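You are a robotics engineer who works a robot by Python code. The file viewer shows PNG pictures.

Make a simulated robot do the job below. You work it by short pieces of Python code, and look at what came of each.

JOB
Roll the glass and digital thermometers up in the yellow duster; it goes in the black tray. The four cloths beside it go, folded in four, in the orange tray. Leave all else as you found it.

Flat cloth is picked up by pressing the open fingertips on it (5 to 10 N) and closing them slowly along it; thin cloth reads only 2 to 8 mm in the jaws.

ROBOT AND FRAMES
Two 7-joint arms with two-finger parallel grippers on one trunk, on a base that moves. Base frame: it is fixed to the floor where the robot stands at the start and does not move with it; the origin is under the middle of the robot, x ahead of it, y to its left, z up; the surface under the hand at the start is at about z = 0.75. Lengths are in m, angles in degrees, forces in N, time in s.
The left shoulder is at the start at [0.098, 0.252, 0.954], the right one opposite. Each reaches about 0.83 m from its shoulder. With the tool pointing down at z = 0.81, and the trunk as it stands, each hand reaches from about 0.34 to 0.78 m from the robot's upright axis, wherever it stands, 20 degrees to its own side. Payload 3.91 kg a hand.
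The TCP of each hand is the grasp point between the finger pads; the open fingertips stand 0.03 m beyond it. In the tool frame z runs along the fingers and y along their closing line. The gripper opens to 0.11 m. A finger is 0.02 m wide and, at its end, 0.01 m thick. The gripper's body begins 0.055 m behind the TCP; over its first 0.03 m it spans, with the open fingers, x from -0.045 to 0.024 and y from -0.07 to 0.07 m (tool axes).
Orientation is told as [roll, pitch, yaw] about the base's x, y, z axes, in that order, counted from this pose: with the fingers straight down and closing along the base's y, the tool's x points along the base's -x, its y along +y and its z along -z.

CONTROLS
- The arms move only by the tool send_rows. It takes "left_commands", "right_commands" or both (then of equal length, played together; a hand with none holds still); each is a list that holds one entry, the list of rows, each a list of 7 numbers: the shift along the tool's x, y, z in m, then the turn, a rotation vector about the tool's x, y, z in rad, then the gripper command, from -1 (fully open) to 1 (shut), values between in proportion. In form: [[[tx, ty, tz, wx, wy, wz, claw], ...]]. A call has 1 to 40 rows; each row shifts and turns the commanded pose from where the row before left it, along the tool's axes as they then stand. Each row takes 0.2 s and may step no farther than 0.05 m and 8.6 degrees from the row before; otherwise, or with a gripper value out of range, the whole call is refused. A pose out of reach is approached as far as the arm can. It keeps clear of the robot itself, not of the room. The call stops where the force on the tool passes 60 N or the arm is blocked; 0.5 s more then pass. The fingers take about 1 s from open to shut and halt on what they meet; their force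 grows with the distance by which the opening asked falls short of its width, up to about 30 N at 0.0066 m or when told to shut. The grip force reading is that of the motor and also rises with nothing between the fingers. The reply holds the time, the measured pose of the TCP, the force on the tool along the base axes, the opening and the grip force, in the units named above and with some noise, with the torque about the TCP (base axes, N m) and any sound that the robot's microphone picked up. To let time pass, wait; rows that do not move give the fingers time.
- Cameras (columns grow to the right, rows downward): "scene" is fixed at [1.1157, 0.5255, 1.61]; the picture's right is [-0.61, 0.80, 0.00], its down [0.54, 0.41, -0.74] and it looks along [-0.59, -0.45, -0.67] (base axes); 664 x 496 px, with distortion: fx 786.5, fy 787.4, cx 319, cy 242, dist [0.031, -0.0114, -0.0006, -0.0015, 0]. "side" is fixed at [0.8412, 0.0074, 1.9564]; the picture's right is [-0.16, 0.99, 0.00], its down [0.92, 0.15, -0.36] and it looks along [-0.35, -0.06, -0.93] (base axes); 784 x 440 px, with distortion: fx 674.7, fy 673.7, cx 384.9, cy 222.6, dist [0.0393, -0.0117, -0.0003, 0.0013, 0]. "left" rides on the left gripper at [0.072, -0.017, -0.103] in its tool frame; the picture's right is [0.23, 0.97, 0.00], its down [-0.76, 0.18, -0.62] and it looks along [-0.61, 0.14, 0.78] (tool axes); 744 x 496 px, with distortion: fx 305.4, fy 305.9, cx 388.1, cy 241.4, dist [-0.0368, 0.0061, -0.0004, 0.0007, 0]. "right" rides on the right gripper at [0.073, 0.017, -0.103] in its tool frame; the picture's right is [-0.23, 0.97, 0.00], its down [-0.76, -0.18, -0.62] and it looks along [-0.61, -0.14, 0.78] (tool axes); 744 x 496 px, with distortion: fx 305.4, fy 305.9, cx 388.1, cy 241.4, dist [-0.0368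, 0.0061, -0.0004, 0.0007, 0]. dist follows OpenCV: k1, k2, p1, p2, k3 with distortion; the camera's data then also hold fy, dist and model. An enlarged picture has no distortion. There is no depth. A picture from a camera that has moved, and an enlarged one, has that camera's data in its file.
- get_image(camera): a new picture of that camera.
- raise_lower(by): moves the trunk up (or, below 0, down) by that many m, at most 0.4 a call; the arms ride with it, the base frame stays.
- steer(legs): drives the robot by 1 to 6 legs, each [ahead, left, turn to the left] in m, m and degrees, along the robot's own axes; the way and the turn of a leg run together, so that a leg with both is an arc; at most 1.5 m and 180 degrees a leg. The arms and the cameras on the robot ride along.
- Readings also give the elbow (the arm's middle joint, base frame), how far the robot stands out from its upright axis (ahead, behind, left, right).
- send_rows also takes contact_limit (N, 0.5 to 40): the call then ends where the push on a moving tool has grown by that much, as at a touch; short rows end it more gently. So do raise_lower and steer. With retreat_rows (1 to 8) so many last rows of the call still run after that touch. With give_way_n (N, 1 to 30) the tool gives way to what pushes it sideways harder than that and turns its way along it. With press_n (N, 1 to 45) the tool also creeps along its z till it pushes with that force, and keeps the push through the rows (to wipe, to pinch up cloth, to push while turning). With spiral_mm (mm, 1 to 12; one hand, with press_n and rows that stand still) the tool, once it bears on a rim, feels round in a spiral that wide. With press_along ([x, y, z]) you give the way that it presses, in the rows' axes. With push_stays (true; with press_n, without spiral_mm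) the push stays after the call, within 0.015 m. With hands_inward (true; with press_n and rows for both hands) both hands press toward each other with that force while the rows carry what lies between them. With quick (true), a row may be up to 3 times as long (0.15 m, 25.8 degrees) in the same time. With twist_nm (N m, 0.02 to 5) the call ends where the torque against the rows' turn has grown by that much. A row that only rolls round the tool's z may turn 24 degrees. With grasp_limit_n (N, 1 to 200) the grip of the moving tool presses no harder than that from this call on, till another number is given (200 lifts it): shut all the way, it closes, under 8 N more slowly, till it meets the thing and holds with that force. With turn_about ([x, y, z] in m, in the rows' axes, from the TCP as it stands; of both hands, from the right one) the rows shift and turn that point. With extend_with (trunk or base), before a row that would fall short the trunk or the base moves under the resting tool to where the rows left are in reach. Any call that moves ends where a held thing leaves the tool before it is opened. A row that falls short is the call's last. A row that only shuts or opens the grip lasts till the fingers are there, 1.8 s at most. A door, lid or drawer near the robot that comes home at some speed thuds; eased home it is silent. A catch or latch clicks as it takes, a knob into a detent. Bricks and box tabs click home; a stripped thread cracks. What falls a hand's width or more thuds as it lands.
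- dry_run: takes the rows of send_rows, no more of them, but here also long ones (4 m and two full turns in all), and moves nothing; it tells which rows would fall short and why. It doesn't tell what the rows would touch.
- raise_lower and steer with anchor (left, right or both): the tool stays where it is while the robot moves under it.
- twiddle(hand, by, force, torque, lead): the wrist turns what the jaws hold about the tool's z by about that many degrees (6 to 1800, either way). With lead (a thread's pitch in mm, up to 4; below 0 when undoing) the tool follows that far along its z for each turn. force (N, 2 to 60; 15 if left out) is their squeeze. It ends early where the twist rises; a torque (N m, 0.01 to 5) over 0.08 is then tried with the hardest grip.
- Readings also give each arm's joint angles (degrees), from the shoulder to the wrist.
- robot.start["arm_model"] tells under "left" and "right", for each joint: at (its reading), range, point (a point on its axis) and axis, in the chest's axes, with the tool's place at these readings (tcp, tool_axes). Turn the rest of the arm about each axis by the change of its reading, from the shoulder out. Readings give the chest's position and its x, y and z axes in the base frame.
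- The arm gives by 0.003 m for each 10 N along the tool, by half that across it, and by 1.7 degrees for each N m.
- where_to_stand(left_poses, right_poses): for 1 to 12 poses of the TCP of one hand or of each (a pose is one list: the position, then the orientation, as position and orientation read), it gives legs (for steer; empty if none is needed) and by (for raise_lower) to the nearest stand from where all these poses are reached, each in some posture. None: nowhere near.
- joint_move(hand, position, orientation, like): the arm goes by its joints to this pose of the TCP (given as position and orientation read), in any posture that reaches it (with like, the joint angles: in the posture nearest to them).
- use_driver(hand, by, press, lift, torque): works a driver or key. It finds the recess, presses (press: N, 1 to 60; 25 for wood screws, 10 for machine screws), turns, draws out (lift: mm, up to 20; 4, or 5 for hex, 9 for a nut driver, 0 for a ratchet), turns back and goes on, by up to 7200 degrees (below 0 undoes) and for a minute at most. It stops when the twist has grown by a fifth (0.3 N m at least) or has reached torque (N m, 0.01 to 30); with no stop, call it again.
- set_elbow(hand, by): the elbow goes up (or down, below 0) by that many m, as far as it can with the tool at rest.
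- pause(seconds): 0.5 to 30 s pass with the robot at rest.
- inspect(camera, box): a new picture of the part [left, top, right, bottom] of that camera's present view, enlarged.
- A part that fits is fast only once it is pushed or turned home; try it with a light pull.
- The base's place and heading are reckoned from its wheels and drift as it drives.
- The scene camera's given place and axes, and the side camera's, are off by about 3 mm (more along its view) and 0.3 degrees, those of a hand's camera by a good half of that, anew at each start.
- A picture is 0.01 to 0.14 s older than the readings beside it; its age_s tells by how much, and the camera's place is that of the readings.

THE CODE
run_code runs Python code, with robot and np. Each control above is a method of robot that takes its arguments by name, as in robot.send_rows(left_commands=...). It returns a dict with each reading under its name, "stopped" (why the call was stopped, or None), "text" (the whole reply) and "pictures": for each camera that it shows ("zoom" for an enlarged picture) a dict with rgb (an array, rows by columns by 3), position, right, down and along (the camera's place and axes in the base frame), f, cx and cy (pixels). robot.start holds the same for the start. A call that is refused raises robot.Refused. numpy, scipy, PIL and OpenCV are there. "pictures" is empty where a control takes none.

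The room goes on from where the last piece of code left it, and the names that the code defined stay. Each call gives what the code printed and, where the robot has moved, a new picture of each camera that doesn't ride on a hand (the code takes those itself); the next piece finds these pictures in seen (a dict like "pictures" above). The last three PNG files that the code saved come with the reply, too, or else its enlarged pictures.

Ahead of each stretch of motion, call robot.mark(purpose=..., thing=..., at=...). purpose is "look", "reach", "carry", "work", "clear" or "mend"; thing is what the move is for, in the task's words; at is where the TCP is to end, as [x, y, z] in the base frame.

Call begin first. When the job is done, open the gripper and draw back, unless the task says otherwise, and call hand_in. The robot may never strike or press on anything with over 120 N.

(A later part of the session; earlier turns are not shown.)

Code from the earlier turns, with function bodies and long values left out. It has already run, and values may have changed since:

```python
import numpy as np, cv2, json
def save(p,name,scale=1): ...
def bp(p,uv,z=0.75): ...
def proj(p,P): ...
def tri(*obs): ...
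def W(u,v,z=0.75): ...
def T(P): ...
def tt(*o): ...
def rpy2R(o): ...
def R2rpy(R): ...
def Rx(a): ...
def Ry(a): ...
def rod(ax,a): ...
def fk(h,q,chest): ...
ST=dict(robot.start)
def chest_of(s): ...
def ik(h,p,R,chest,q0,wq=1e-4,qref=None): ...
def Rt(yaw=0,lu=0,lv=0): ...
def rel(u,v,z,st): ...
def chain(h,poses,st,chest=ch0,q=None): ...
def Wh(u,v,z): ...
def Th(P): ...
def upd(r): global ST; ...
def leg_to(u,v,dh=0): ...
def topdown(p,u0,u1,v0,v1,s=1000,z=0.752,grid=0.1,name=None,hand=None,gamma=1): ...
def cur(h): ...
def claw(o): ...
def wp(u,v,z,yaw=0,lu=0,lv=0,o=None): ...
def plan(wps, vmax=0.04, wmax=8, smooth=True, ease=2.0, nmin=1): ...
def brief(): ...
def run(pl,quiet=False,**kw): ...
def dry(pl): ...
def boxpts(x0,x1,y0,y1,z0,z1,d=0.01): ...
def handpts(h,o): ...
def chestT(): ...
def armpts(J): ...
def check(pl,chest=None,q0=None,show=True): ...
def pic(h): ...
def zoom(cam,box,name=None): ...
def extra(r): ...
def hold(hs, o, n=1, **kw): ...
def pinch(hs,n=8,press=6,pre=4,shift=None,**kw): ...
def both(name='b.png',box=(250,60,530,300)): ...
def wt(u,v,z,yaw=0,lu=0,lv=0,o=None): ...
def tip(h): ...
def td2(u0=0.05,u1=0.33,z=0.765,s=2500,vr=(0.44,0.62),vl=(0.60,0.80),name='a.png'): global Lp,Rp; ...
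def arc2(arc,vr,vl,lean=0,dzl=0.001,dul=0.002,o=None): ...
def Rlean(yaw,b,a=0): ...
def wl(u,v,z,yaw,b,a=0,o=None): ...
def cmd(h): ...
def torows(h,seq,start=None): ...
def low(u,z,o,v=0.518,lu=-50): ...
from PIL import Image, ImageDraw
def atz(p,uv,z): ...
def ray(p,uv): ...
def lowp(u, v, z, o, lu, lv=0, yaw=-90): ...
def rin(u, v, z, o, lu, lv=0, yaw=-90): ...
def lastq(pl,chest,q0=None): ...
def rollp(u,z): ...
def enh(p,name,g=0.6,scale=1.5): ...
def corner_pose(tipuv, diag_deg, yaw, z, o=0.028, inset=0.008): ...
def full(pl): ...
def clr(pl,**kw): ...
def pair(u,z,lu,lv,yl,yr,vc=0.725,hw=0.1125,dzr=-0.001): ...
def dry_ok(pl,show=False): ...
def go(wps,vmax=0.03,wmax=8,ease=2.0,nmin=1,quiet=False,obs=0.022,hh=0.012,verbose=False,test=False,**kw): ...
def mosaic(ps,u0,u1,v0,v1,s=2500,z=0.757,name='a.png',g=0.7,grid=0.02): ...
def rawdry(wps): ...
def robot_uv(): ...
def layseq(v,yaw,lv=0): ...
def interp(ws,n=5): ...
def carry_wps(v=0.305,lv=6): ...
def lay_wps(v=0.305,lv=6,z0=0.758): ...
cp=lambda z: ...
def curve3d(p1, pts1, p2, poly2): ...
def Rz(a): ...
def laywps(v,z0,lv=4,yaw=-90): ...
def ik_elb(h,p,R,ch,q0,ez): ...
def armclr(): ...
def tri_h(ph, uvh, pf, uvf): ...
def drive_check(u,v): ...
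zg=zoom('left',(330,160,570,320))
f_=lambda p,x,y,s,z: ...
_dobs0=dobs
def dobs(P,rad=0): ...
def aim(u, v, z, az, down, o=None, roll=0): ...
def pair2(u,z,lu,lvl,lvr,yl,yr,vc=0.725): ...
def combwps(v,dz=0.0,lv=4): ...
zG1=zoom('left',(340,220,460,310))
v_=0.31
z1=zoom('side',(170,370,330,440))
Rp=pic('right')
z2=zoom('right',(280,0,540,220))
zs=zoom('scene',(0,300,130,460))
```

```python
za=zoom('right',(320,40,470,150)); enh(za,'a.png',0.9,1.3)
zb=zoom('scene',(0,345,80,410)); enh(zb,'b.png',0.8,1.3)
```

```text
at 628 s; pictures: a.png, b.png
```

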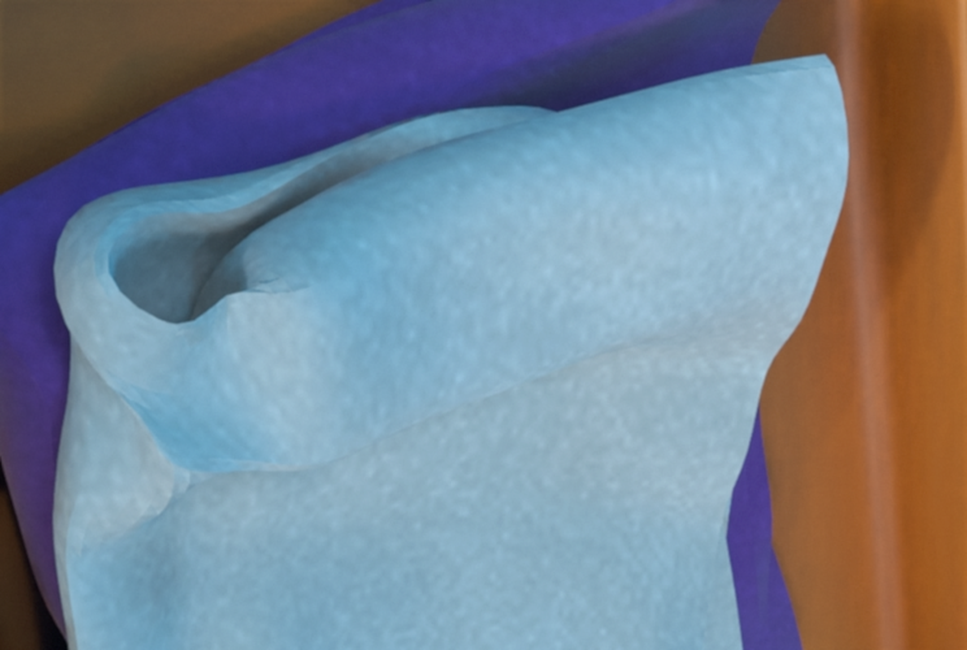

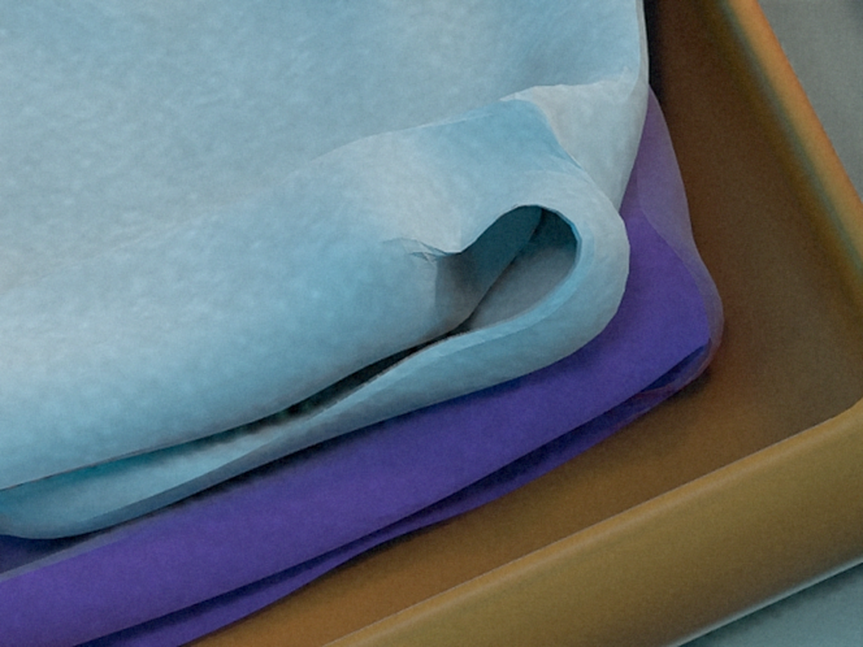

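```python
for a_,b_ in [((240,293),(452,255)),((178,322),(522,206)),((108,272),(580,240)),((178,472),(512,97))]:
    print(tri_h(za,(a_[0]/1.3,a_[1]/1.3),zb,(b_[0]/1.3,b_[1]/1.3)))
```

```text
(array([0.429 , 0.3579, 0.7961]), 0.0011)
(array([0.4189, 0.3589, 0.8004]), 0.001)
(array([0.4137, 0.3659, 0.7972]), 0.0005)
(array([0.4135, 0.342 , 0.8013]), 0.0001)
at 628 s; pictures: none, as the robot has not moved
```

```python
print(f_(zG1,328,135,1.2,0.756),f_(zG1,450,178,1.2,0.756),f_(zG1,300,255,1.2,0.765),f_(zG1,300,268,1.2,0.78))
cpT,cRT=chestT(); ru=robot_uv()
for (uu,vv) in [(-0.365,0.76),(-0.37,0.72),(-0.37,0.68)]:
    ch=(cpT+np.array([uu-ru[0],vv-ru[1],0]),cRT)
    w=[wt(0.12,1.05,0.92,55,0,0,0.028),corner_pose((0.142,1.146),130,40,0.83),corner_pose((0.142,1.146),130,40,0.76)]
    print((uu,vv),end=' '); q=check({'left':w},chest=ch); print('   elbow',fk('left',q['left'],ch)[2][3].round(3))
```

```text
[0.1421 1.1506 0.756 ] [0.1176 1.1656 0.756 ] [0.1515 1.1757 0.765 ] [0.1498 1.1661 0.78  ]
(-0.365, 0.76) left hand {} arm {'fridge': 0.024} zmin 0.760 ikerr 0.0000 qmin [ 137.   55.  -95.  106.   93. -107.   77.] qmax [151.  72. -86. 109. 110. -92. 110.]
   elbow [-0.136  1.322  0.969]
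(-0.37, 0.72) left hand {} arm {'fridge': 0.052} zmin 0.760 ikerr 0.0000 qmin [ 137.   60.  -96.  102.   93. -109.   69.] qmax [151.  75. -87. 104. 108. -92. 103.]
   elbow [-0.154  1.287  0.968]
(-0.37, 0.68) left hand {} arm {'fridge': 0.07} zmin 0.760 ikerr 0.0000 qmin [ 138.   64.  -97.   97.   93. -111.   62.] qmax [152.  77. -87. 102. 106. -92.  97.]
   elbow [-0.167  1.252  0.967]
at 628 s; pictures: none, as the robot has not moved
```

```python
robot.mark(purpose='reach',thing='green cloth, first corner',at=list(map(float,Wh(0.13,1.165,0.79))))
r=go({'right':[wt(0.33,0.45,0.95,-90,-22,0,0.028),wt(0.26,0.60,0.95,-90,-12,-10,0.028)]},vmax=0.035,verbose=True)
m=drive_check(-0.37,0.72); assert m>0.04
r=upd(robot.steer(legs=[leg_to(-0.37,0.72)])); extra(r); brief(); print(robot_uv(),ST['robot x, y, heading'])
r=go({'left':[wt(0.115,1.04,0.93,55,0,0,0.026),wt(0.125,1.14,0.86,40,0,0,0.026)]},vmax=0.03,verbose=True); armclr()
LpG2=pic('left'); enh(LpG2,'a.png',0.7,1.4)
zG2=zoom('left',(270,40,560,290)); enh(zG2,'b.png',0.65,1.5)
topdown(LpG2,0.0,0.24,1.08,1.34,s=3000,z=0.757,grid=0.02,name='c.png',gamma=0.7)
```

```text
right hand {} arm {} zmin 0.897 ikerr 0.0000 qmin [149.  39. -97.  75. -96.  80. -65.] qmax [154.  51. -89.  95. -73.  91. -34.]
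left hand {} arm {'fridge': 0.063} zmin 0.960 ikerr 0.0000 qmin [ 155.   40.  -86.  102.  116. -107.  135.] qmax [ 155.   40.  -86.  102.  116. -107.  135.]
hand-hand 0.190

rows 11 t 630.1
L uvz [0.1706 0.9541 0.9898] rpy [ 0.2  0.1 68.8] F [0.6, 0.2, 0.4] open 0.0277 grip 0.0 q [ 155   40  -86  102  116 -106  135] elb [0.03 1.21 1.08]
R uvz [0.2535 0.5943 0.9789] rpy [ 12.3   9.8 -88.1] F [-0.5, -0.4, -0.2] open 0.028 grip 0.0 q [153  40 -89  95 -74  90 -33] elb [0.03 0.33 1.07]
{('left', 'fridge'): 0.062}
L uvz [0.1113 0.9101 0.99  ] rpy [ 0.2  0.1 68.9] F [0.5, 0.4, 0.3] open 0.0277 grip 0.0 q [ 155   40  -86  102  116 -106  135] elb [-0.03  1.17  1.08]
R uvz [0.1953 0.5502 0.9787] rpy [ 12.4  10.1 -87.9] F [-0.5, -0.4, -0.4] open 0.028 grip 0.1 q [153  40 -89  95 -74  90 -34] elb [-0.02  0.28  1.07]
[-0.3715  0.7232] [0.2035, 0.474, -20.4]
left hand {} arm {'fridge': 0.058} zmin 0.860 ikerr 0.0000 qmin [ 145.   41.  -89.  102.   99. -110.   74.] qmax [ 155.   70.  -85.  105.  116. -105.  134.]
right hand {} arm {} zmin 0.943 ikerr 0.0000 qmin [153.  40. -89.  95. -74.  90. -34.] qmax [153.  40. -89.  95. -74.  90. -34.]
hand-hand 0.199

rows 11 t 634.0
L uvz [0.1252 1.1402 0.8896] rpy [ 0.   0.1 40.3] F [0.6, 0.3, 0.2] open 0.0277 grip 0.0 q [ 142   70  -86  102   99 -106   74] elb [-0.14  1.28  0.99]
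R uvz [0.1954 0.5502 0.9786] rpy [ 12.4  10.1 -87.9] F [-0.2, -0.1, -0.4] open 0.028 grip 0.1 q [153  40 -89  95 -74  90 -34] elb [-0.02  0.28  1.07]
[{'fridge': 0.063}, {}]
at 634 s; pictures: scene, side, a.png, b.png, c.png
```

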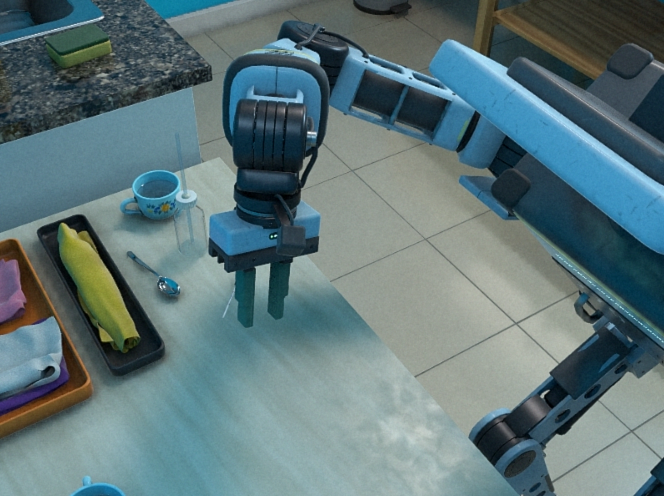

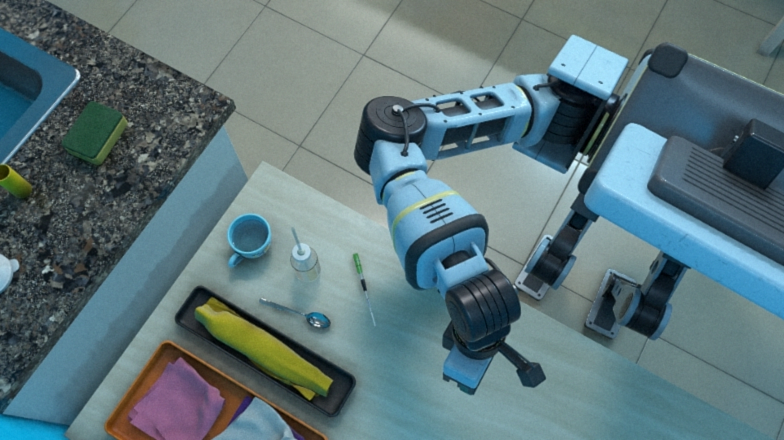

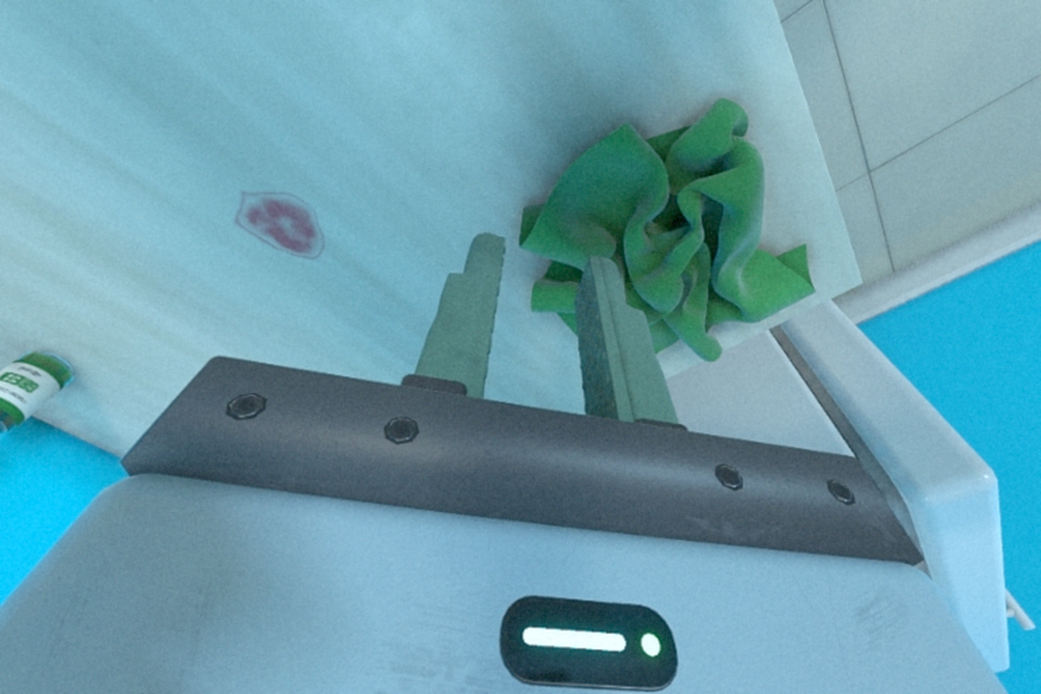

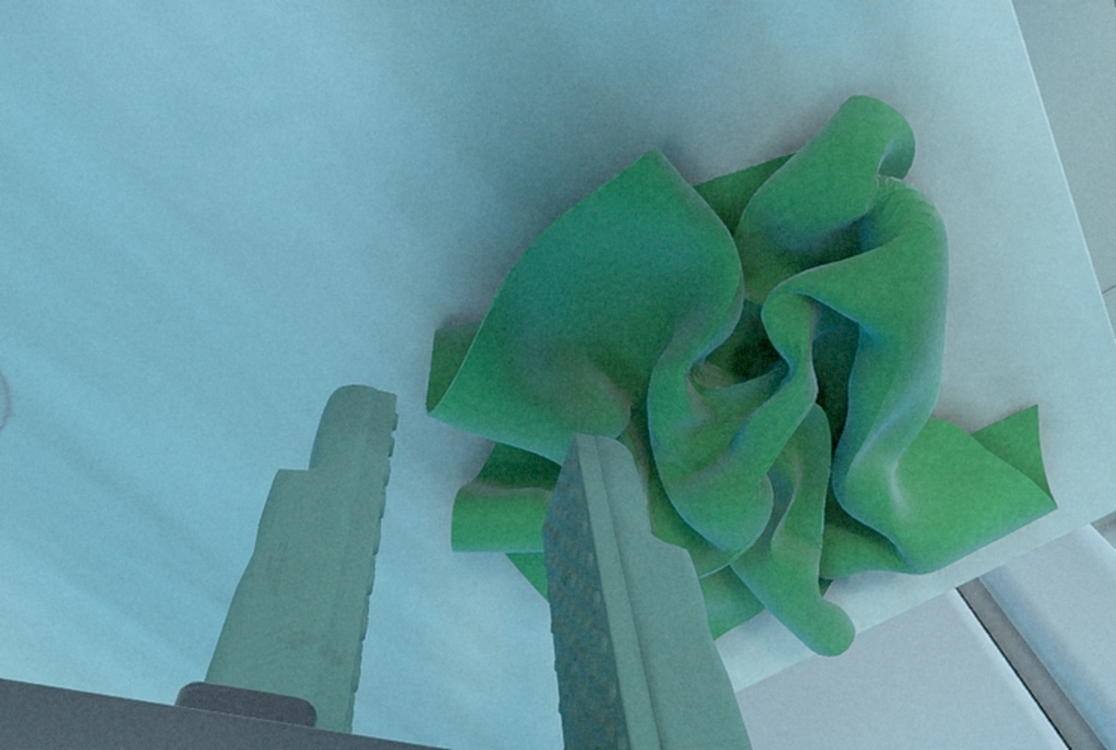

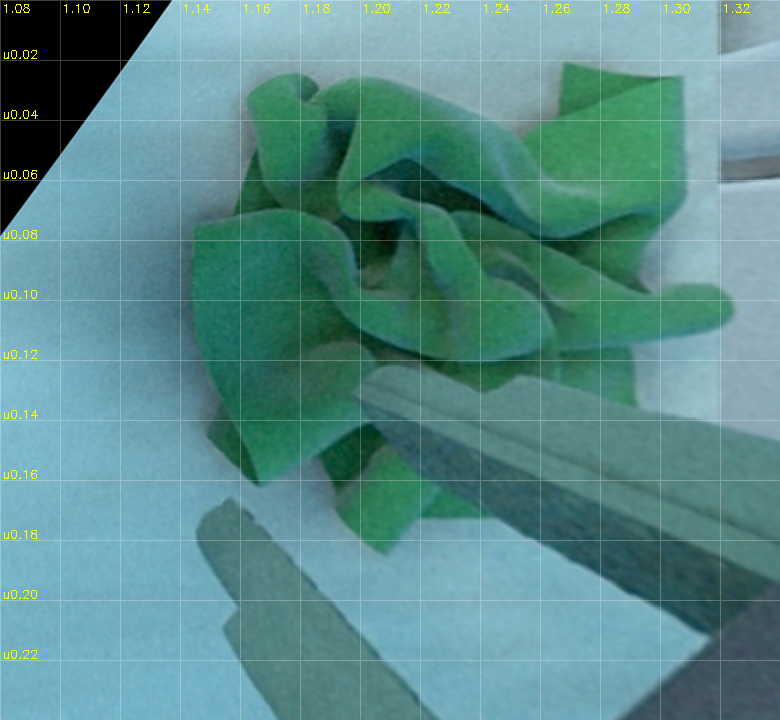

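```python
X,e=tri((zG1,(328/1.2,135/1.2)),(zG2,(436/1.5,328/1.5))); print('corner',Th(X).round(4),e)
X,e=tri((zG1,(302/1.2,272/1.2)),(zG2,(430/1.5,413/1.5))); print('loop',Th(X).round(4),e)
e1=np.array([(302,272),(325,268),(360,255),(400,224),(450,188),(490,168),(533,157)])/1.2
e2=np.array([(430,413),(450,385),(478,328),(505,280),(540,235),(590,195),(655,150)])/1.5
o=curve3d(zG1,e1,zG2,e2)
print('corner on table',f_(zG2,436,328,1.5,0.756),f_(zG2,436,328,1.5,0.76),f_(zG2,478,324,1.5,0.756),f_(zG2,427,395,1.5,0.758))
o_=Th(np.array(LpG2['position']))
for nm,(x,y) in dict(top=(992,467),top2=(940,478),top3=(1005,668),handle=(1030,625)).items():
    d=Th(np.array(LpG2['position'])+ray(LpG2,(x/1.4,y/1.4))[0])-o_
    print(nm,[(o_+d*(vv-o_[1])/d[1]).round(3).tolist() for vv in (1.34,1.40,1.6)])
```

```text
corner [0.1423 1.1467 0.7616] [0.0009, 0.0009]
loop [0.1473 1.1523 0.797 ] [0.0004, 0.0004]
[0.147  1.1523 0.7967] [0.0001, 0.0001] [288. 273.]
[0.1421 1.1502 0.7985] [0.0, 0.0] [295. 264.]
[0.1349 1.1467 0.7997] [0.0001, 0.0001] [305. 246.]
[0.1264 1.1429 0.7959] [0.0001, 0.0001] [319. 219.]
[0.1164 1.1394 0.7908] [0.0001, 0.0001] [336. 188.]
[0.1083 1.1377 0.788 ] [0.0001, 0.0001] [353. 166.]
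[0.0997 1.1367 0.787 ] [0.0, 0.0] [373. 147.]
corner on table [0.1447 1.1486 0.756 ] [0.1436 1.1475 0.76  ] [0.1348 1.1545 0.756 ] [0.1582 1.1618 0.758 ]
top [[0.012, 1.34, 0.88], [-0.004, 1.4, 0.854], [-0.057, 1.6, 0.767]]
top2 [[0.032, 1.34, 0.878], [0.021, 1.4, 0.851], [-0.016, 1.6, 0.762]]
top3 [[0.056, 1.34, 0.951], [0.05, 1.4, 0.941], [0.031, 1.6, 0.908]]
handle [[0.04, 1.34, 0.94], [0.031, 1.4, 0.927], [-0.001, 1.6, 0.886]]
at 634 s; pictures: none, as the robot has not moved
```

```python
dg=np.array([np.cos(np.radians(109)),np.sin(np.radians(109))]); ct=np.array([0.1428,1.147])
def gp(s,z,o=0.022): return wt(*(ct+s*dg),z,19,0,0,o)
r=go({'left':[gp(-0.034,0.82),gp(-0.028,0.782),gp(-0.008,0.775),gp(0.012,0.773)]},vmax=0.014,verbose=True); armclr()
zG3=zoom('left',(300,90,520,270)); enh(zG3,'a.png',0.6,1.5)
```

```text
left hand {} arm {'fridge': 0.055} zmin 0.773 ikerr 0.0000 qmin [ 133.   65.  -89.  100.   92. -106.   48.] qmax [142.  72. -86. 102.  98. -95.  73.]
right hand {} arm {} zmin 0.943 ikerr 0.0000 qmin [153.  40. -89.  95. -74.  90. -34.] qmax [153.  40. -89.  95. -74.  90. -34.]
hand-hand 0.435

rows 12 t 636.8
L uvz [0.1385 1.158  0.803 ] rpy [ 0.   0.1 18.6] F [0.7, 0.5, 0.3] open 0.0216 grip 0.0 q [133  72 -90 102  92 -95  48] elb [-0.14  1.28  0.97]
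R uvz [0.1954 0.5502 0.9785] rpy [ 12.4  10.1 -87.9] F [-0.7, -0.1, -0.4] open 0.028 grip 0.0 q [153  40 -89  95 -74  90 -34] elb [-0.02  0.28  1.07]
[{'fridge': 0.055}, {}]
at 637 s; pictures: scene, side, a.png
```

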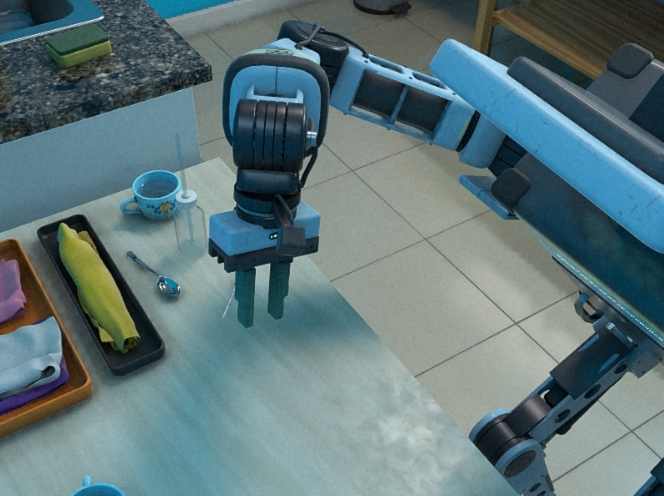

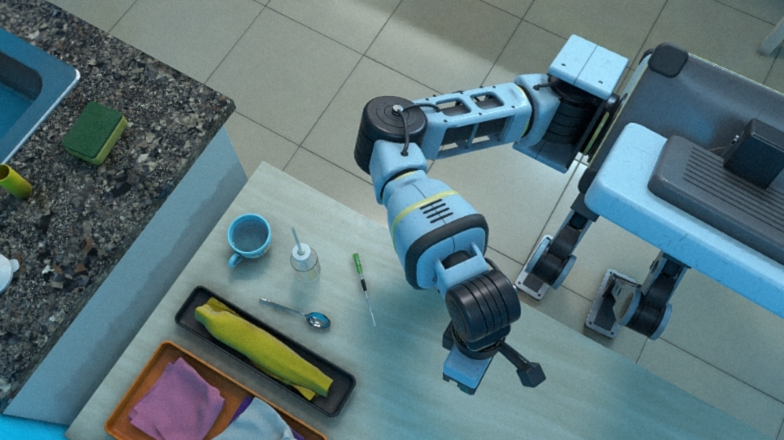

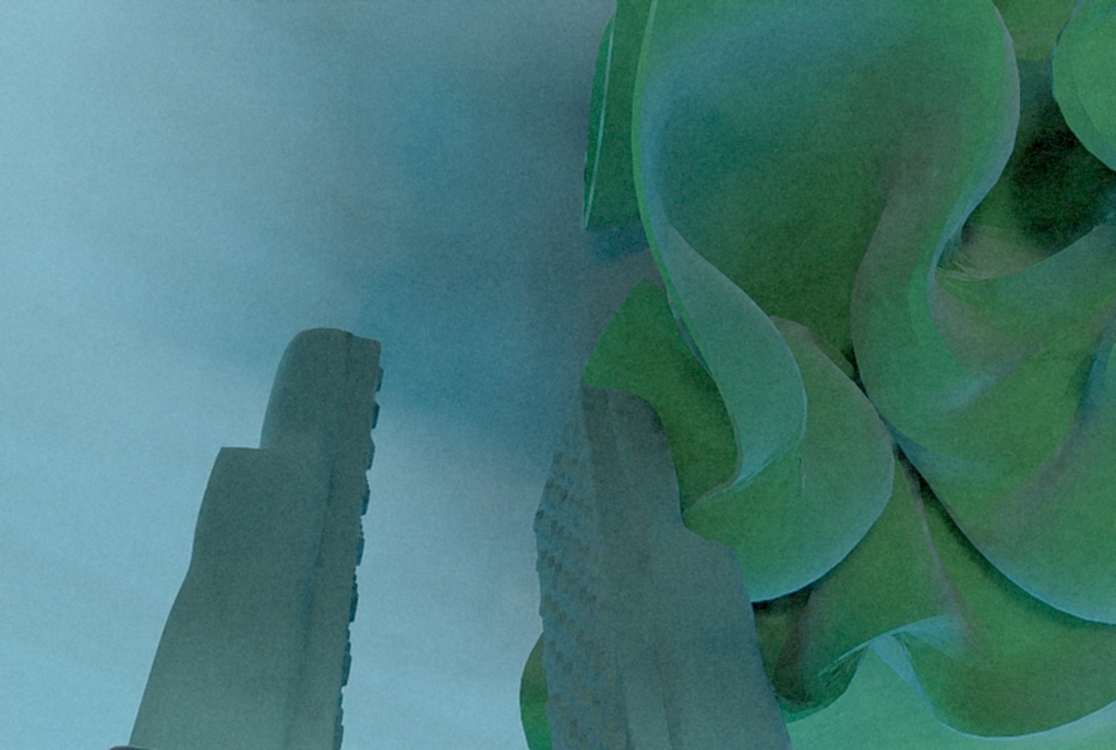

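```python
tp=tip('left'); print(tp)
pr=np.array([-dg[1],dg[0]])
for px in [(643,280),(610,322),(583,378),(560,440),(538,515),(543,635),(520,700),(586,228),(660,290)]:
    out=[]
    for z in (0.757,0.763,0.77):
        P=f_(zG3,*px,1.5,z); out.append((P[:2].round(4).tolist(),round(float((P[:2]-tp[:2])@dg),4),round(float((P[:2]-tp[:2])@pr),4)))
    print(px,out)
```

```text
[0.1385 1.158  0.773 ]
(643, 280) [([0.1171, 1.1714], 0.0196, 0.0158), ([0.1154, 1.1694], 0.0183, 0.0181), ([0.1135, 1.1669], 0.0166, 0.0207)]
(610, 322) [([0.1238, 1.1712], 0.0173, 0.0096), ([0.1219, 1.1692], 0.016, 0.012), ([0.1196, 1.1667], 0.0144, 0.015)]
(583, 378) [([0.1321, 1.1728], 0.0161, 0.0012), ([0.1298, 1.1707], 0.0148, 0.0041), ([0.1271, 1.1682], 0.0134, 0.0074)]
(560, 440) [([0.1413, 1.1755], 0.0156, -0.0084), ([0.1387, 1.1733], 0.0144, -0.0052), ([0.1356, 1.1707], 0.013, -0.0014)]
(538, 515) [([0.153, 1.1797], 0.0158, -0.0208), ([0.1499, 1.1773], 0.0145, -0.0171), ([0.1462, 1.1745], 0.0131, -0.0127)]
(543, 635) [([0.1707, 1.1925], 0.0221, -0.0417), ([0.1669, 1.1896], 0.0206, -0.0372), ([0.1624, 1.1862], 0.0189, -0.0318)]
(520, 700) [([0.1837, 1.1969], 0.0221, -0.0554), ([0.1793, 1.1938], 0.0206, -0.0503), ([0.1742, 1.1901], 0.0187, -0.0442)]
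(586, 228) [([0.1155, 1.1616], 0.0109, 0.0205), ([0.1138, 1.1599], 0.0098, 0.0227), ([0.1119, 1.1579], 0.0086, 0.0252)]
(660, 290) [([0.117, 1.174], 0.0221, 0.0151), ([0.1154, 1.1719], 0.0207, 0.0173), ([0.1134, 1.1693], 0.0189, 0.02)]
at 637 s; pictures: none, as the robot has not moved
```

```python
robot.mark(purpose='mend',thing='green cloth: corner slid away under the flap',at=list(map(float,Wh(0.15,1.125,0.815))))
r=go({'left':[gp(-0.022,0.785)]},vmax=0.014)
zG4=zoom('left',(350,90,570,270)); enh(zG4,'a.png',0.6,1.5)
Lp=pic('left'); enh(Lp,'b.png',0.7,1.4)
```

```text
rows 5 t 638.3
L uvz [0.1499 1.1264 0.8152] rpy [ 0.1  0.1 19.2] F [0.5, 0.4, 0.2] open 0.0216 grip 0.1 q [138  68 -93 102  95 -95  53] elb [-0.12  1.27  0.97]
R uvz [0.1953 0.5502 0.9787] rpy [ 12.4  10.1 -87.9] F [-0.6, -0.4, -0.3] open 0.028 grip 0.0 q [153  40 -88  95 -74  90 -34] elb [-0.02  0.28  1.07]
at 638 s; pictures: scene, side, a.png, b.png
```

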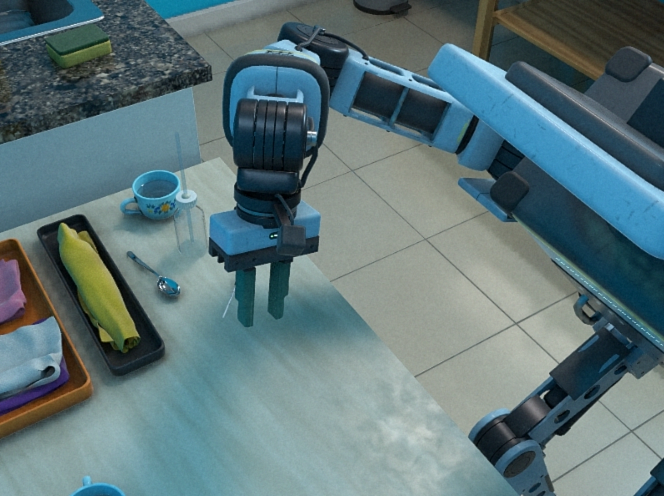

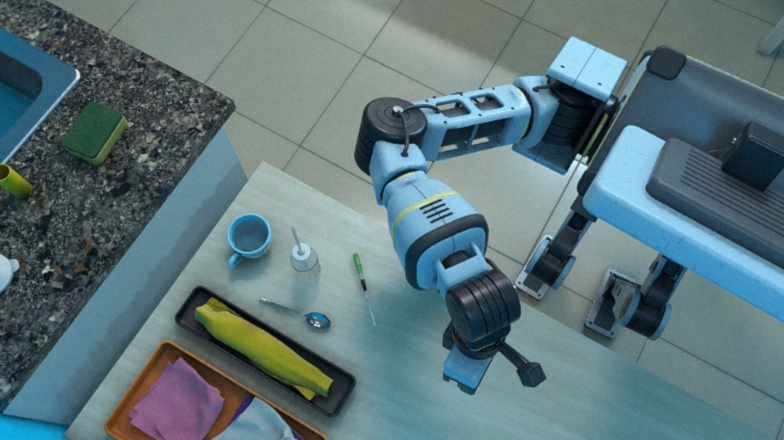

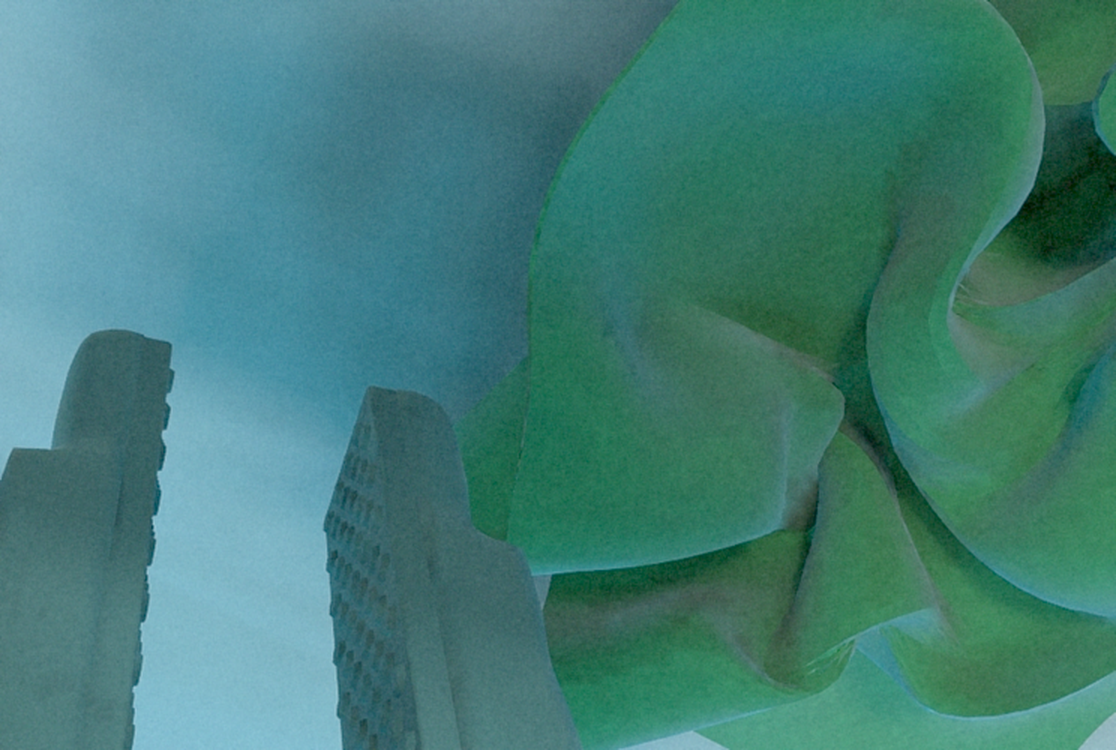

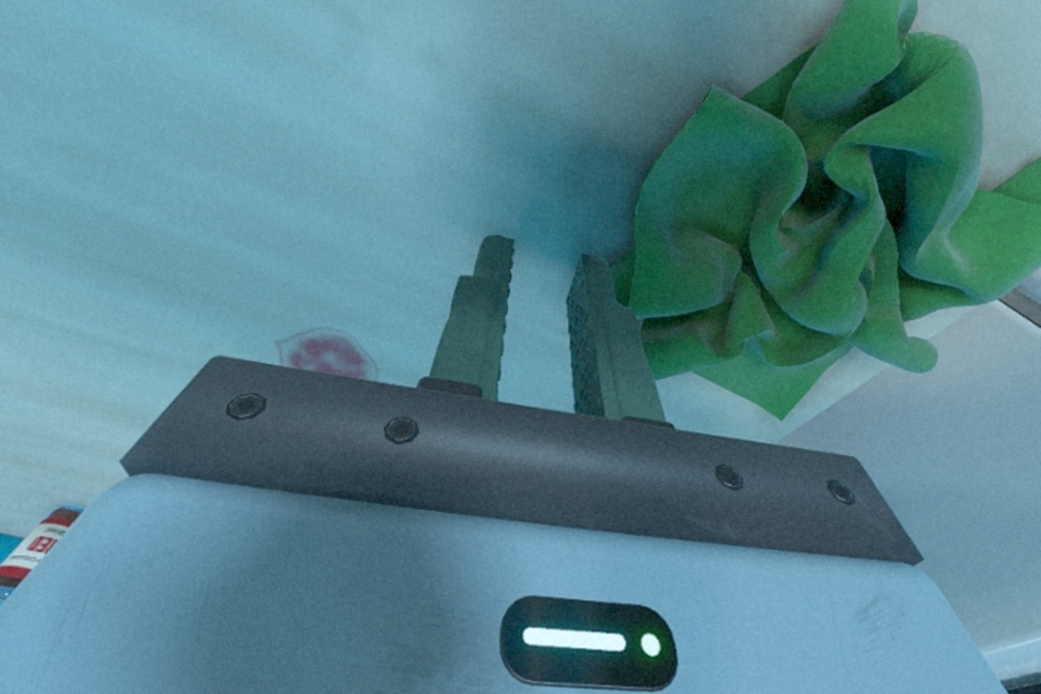

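```python
zF=zoom('left',(560,180,744,496)); enh(zF,'a.png',0.7,1.6)
zC=zoom('left',(470,220,650,330)); enh(zC,'b.png',0.7,1.4)
Image.fromarray(LpG2['rgb'][200:,520:]).resize((224*3,296*3),Image.LANCZOS).save('c.png')
```

```text
at 638 s; pictures: a.png, b.png, c.png
```

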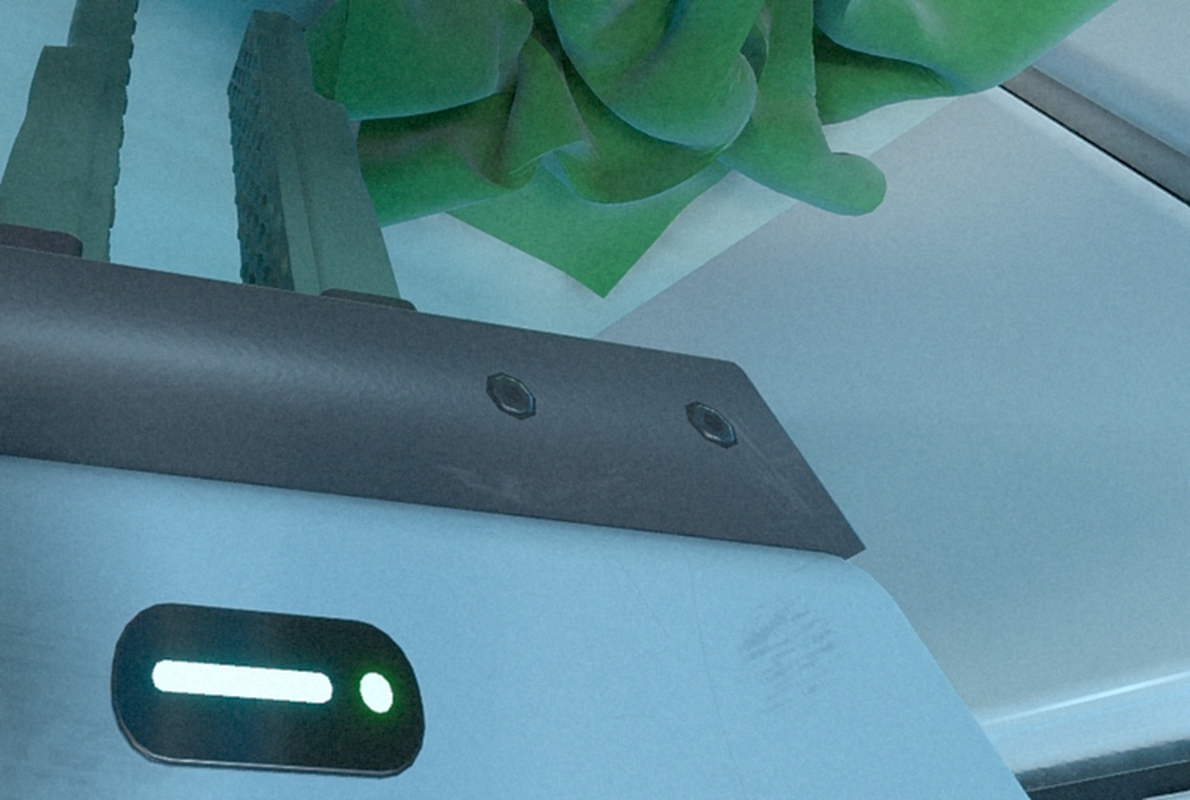

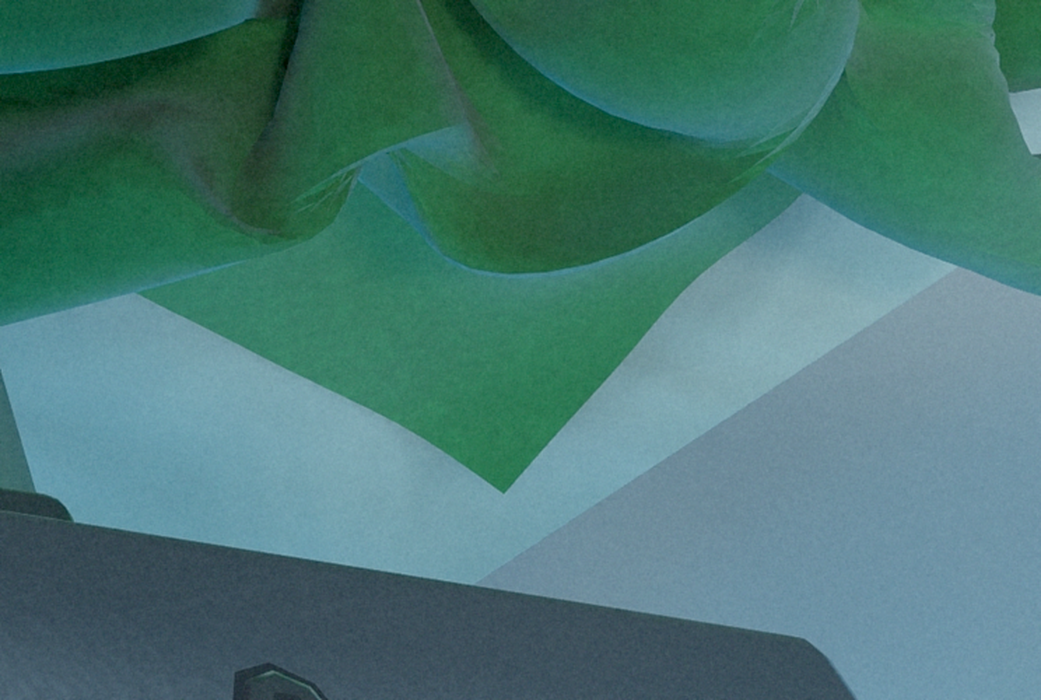

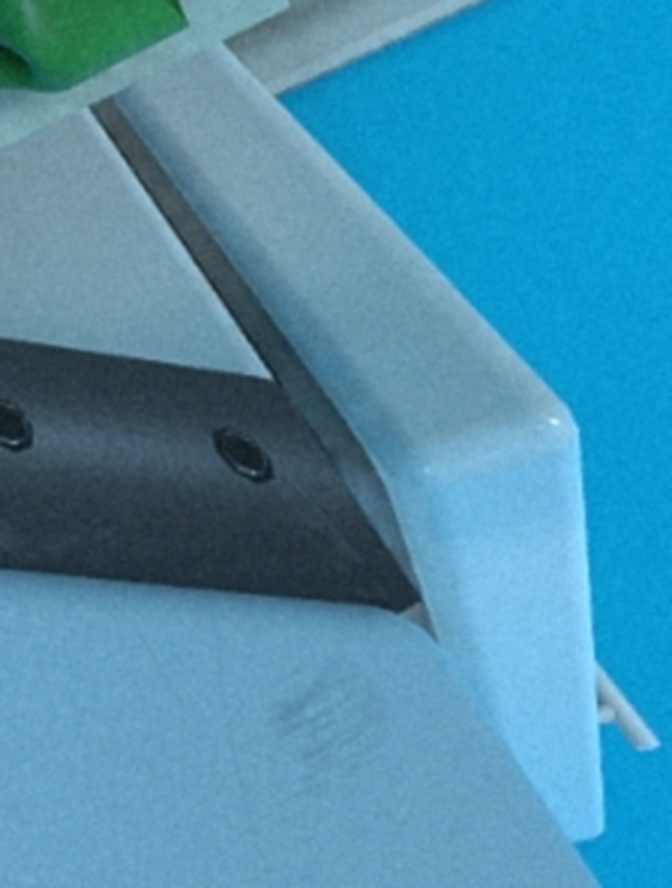

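```python
def vz(p,uv):
    o=Th(np.array(p['position'])); d=Th(np.array(p['position'])+ray(p,uv)[0])-o; return o,d
obs_={'door top':vz(LpG2,(520+490/3,200+445/3)),'door corner':vz(LpG2,(520+555/3,200+421/3)),'body highlight':vz(zF,(1100/1.6,693/1.6)),'body dark':vz(zF,(1120/1.6,775/1.6)),'body dark end':vz(zF,(1150/1.6,797/1.6))}
for k,(o,d) in obs_.items(): print(k,o.round(3),[(vv,round(o[0]+d[0]*(vv-o[1])/d[1],3),round(o[2]+d[2]*(vv-o[1])/d[1],3)) for vv in (1.33,1.36,1.40,1.45,1.5)])
# vertical door gap from three places
for nm,p,uv in [('zg',zg,(900/1.4,575/1.4)),('G2',LpG2,(520+190/3,200+245/3)),('F',zF,(1100/1.6,135/1.6))]:
    o,d=vz(p,uv); print(nm,o.round(3),[(vv,round(o[0]+d[0]*(vv-o[1])/d[1],4)) for vv in (1.33,1.36,1.40,1.45)])
print('corner',[f_(zC,504,492,1.4,z) for z in (0.755,0.758,0.762)],'edges',f_(zC,400,420,1.4,0.756),f_(zC,137,295,1.4,0.756),f_(zC,660,315,1.4,0.756),f_(zC,802,197,1.4,0.756))
print('table edge',f_(zC,475,583,1.4,0.754),f_(zC,955,270,1.4,0.754))
```

```text
door top [0.081 1.081 0.994] [(1.33, np.float64(0.031), np.float64(0.889)), (1.36, np.float64(0.025), np.float64(0.876)), (1.4, np.float64(0.017), np.float64(0.859)), (1.45, np.float64(0.007), np.float64(0.838)), (1.5, np.float64(-0.003), np.float64(0.817))]
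door corner [0.081 1.081 0.994] [(1.33, np.float64(0.019), np.float64(0.888)), (1.36, np.float64(0.011), np.float64(0.875)), (1.4, np.float64(0.001), np.float64(0.858)), (1.45, np.float64(-0.011), np.float64(0.837)), (1.5, np.float64(-0.024), np.float64(0.816))]
body highlight [0.087 1.087 0.92 ] [(1.33, np.float64(0.137), np.float64(0.873)), (1.36, np.float64(0.143), np.float64(0.867)), (1.4, np.float64(0.151), np.float64(0.859)), (1.45, np.float64(0.162), np.float64(0.849)), (1.5, np.float64(0.172), np.float64(0.84))]
body dark [0.087 1.087 0.92 ] [(1.33, np.float64(0.143), np.float64(0.884)), (1.36, np.float64(0.15), np.float64(0.88)), (1.4, np.float64(0.159), np.float64(0.874)), (1.45, np.float64(0.171), np.float64(0.867)), (1.5, np.float64(0.182), np.float64(0.859))]
body dark end [0.087 1.087 0.92 ] [(1.33, np.float64(0.141), np.float64(0.887)), (1.36, np.float64(0.148), np.float64(0.884)), (1.4, np.float64(0.157), np.float64(0.878)), (1.45, np.float64(0.168), np.float64(0.872)), (1.5, np.float64(0.179), np.float64(0.865))]
zg [0.066 0.946 1.094] [(1.33, np.float64(0.0499)), (1.36, np.float64(0.0487)), (1.4, np.float64(0.047)), (1.45, np.float64(0.0449))]
G2 [0.081 1.081 0.994] [(1.33, np.float64(0.0582)), (1.36, np.float64(0.0554)), (1.4, np.float64(0.0518)), (1.45, np.float64(0.0472))]
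F [0.087 1.087 0.92 ] [(1.33, np.float64(0.0595)), (1.36, np.float64(0.0561)), (1.4, np.float64(0.0516)), (1.45, np.float64(0.046))]
corner [array([0.1749, 1.3095, 0.755 ]), array([0.1733, 1.3054, 0.758 ]), array([0.1711, 1.3   , 0.762 ])] edges [0.1721 1.2831 0.756 ] [0.1743 1.2349 0.756 ] [0.14   1.2961 0.756 ] [0.1177 1.2932 0.756 ]
table edge [0.1918 1.3248 0.754 ] [0.1148 1.3242 0.754 ]
at 638 s; pictures: none, as the robot has not moved
```

```python
def dobs(P,rad=0):
    out=_dobs0(P,rad)
    out['fridge']=float((np.sqrt(np.maximum(-0.008-P[:,0],0)**2+np.maximum(1.39-P[:,1],0)**2+np.maximum(P[:,2]-0.885,0)**2)-rad).min())
    return out
cg=(0.1732,1.305)
robot.mark(purpose='reach',thing='green cloth, first corner',at=list(map(float,Wh(0.161,1.289,0.79))))
WL=[wt(0.158,1.135,0.835,12,0,0,0.024),wt(0.165,1.22,0.85,-16,0,0,0.026),corner_pose(cg,232,-38,0.815,o=0.026,inset=0.007)]
pl=go({'left':WL+[corner_pose(cg,232,-38,0.76,o=0.026,inset=0.007)]},vmax=0.025,test=True)
r=go({'left':WL},vmax=0.025); armclr()
zG5=zoom('left',(270,40,560,290)); enh(zG5,'a.png',0.65,1.4)
topdown(zG5,0.08,0.22,1.22,1.35,s=5000,z=0.756,grid=0.01,name='b.png',gamma=0.7)
```

```text
left hand {'fridge': 0.041} arm {'fridge': 0.072} zmin 0.760 ikerr 0.0000 qmin [ 135.   66.  -94.   76.   91. -105.  -34.] qmax [143.  73. -90. 101.  97. -93.  52.]
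right hand {} arm {} zmin 0.943 ikerr 0.0000 qmin [153.  40. -88.  95. -74.  90. -33.] qmax [153.  40. -88.  95. -74.  90. -33.]
hand-hand 0.461

dry 13 every row is in reach

rows 11 t 641.0
L uvz [0.1614 1.2901 0.845 ] rpy [  0.2  -0.2 -38.3] F [0.6, 0.4, 0.3] open 0.0246 grip 0.1 q [ 136   72  -87   76   90 -101  -34] elb [-0.14  1.28  0.98]
R uvz [0.1954 0.5503 0.9786] rpy [ 12.4  10.1 -87.9] F [-0.3, -0.1, -0.3] open 0.028 grip 0.2 q [153  40 -89  95 -74  90 -34] elb [-0.02  0.28  1.07]
[{'fridge': 0.043}, {}]
at 641 s; pictures: scene, side, a.png, b.png
```

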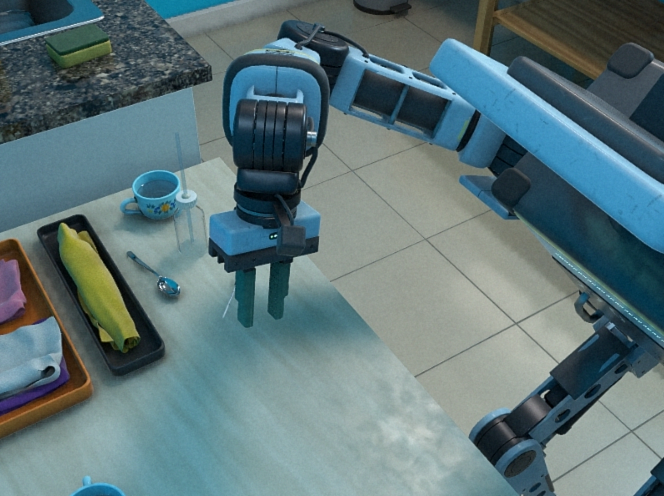

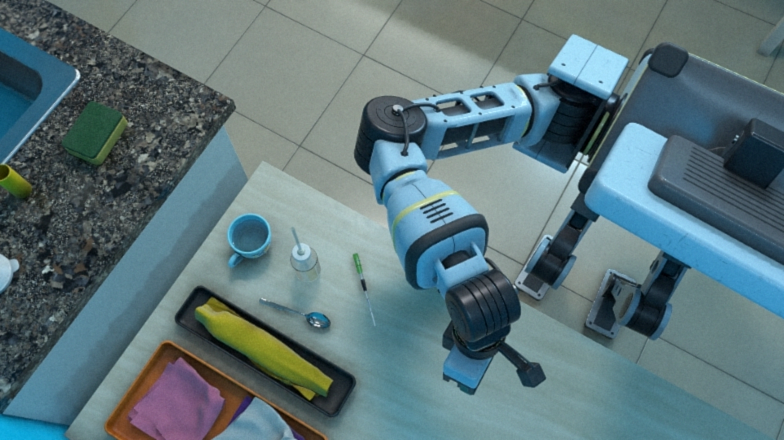

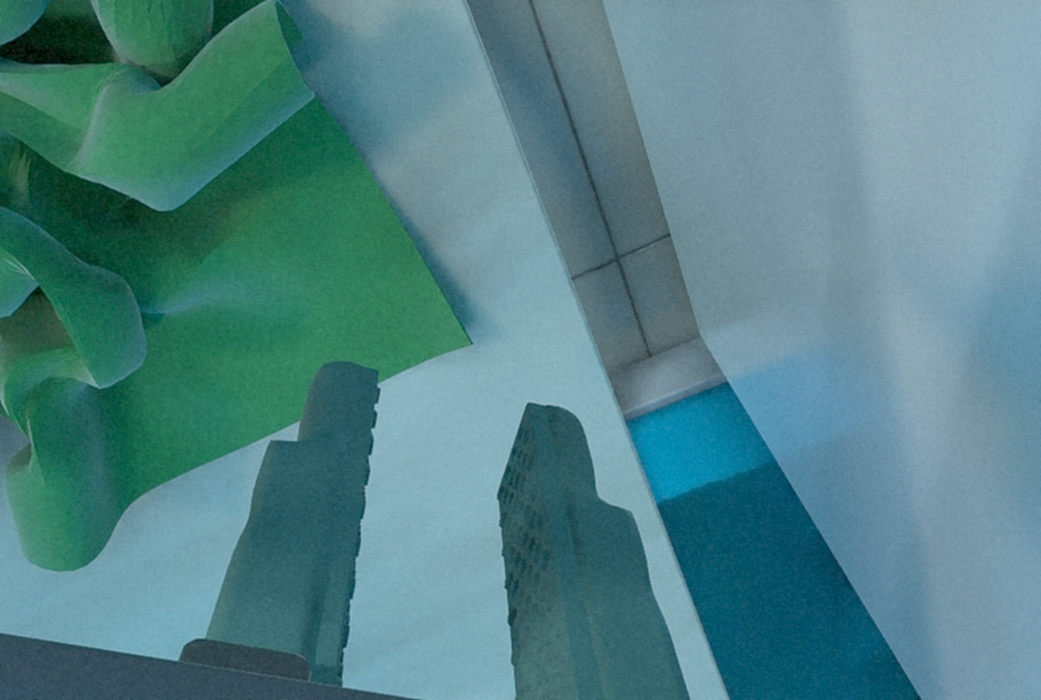

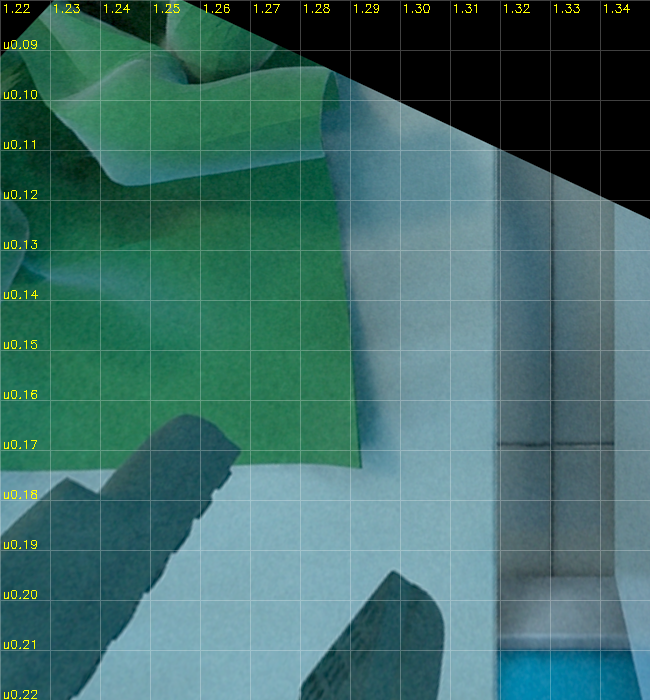

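```python
cg=(0.1722,1.2935)
c1=corner_pose(cg,228,-42,0.783,o=0.026,inset=0.007); c2=corner_pose(cg,228,-42,0.7595,o=0.026,inset=0.007)
r=go({'left':[c1,c2]},vmax=0.016); armclr()
za=zoom('left',(280,90,500,260)); enh(za,'a.png',0.7,1.3)
r=pinch(['left'],n=7,press=8,pre=2)
zb=zoom('left',(280,90,500,260)); enh(zb,'b.png',0.7,1.3)
```

```text
rows 6 t 642.5
L uvz [0.1591 1.2781 0.7896] rpy [  0.   -0.1 -41.8] F [0.5, 0.4, 0.4] open 0.0246 grip 0.0 q [133  74 -92  80  91 -93 -35] elb [-0.15  1.29  0.96]
R uvz [0.1954 0.5503 0.9787] rpy [ 12.4  10.1 -87.9] F [-0.4, 0.0, -0.3] open 0.028 grip 0.1 q [153  40 -89  95 -74  90 -34] elb [-0.02  0.28  1.07]
[{'fridge': 0.048}, {}]
L uvz [0.159  1.2774 0.7876] rpy [  0.   -0.2 -41.8] F [0.7, 0.0, 7.6] open 0.002 grip 30.1 q [132  74 -92  81  91 -92 -35] elb [-0.15  1.29  0.96]
R uvz [0.195  0.5498 0.9787] rpy [ 12.4  10.1 -87.9] F [-0.6, 0.0, -0.3] open 0.028 grip 0.0 q [153  40 -89  95 -74  90 -34] elb [-0.02  0.28  1.07]
at 646 s; pictures: scene, side, a.png, b.png
```

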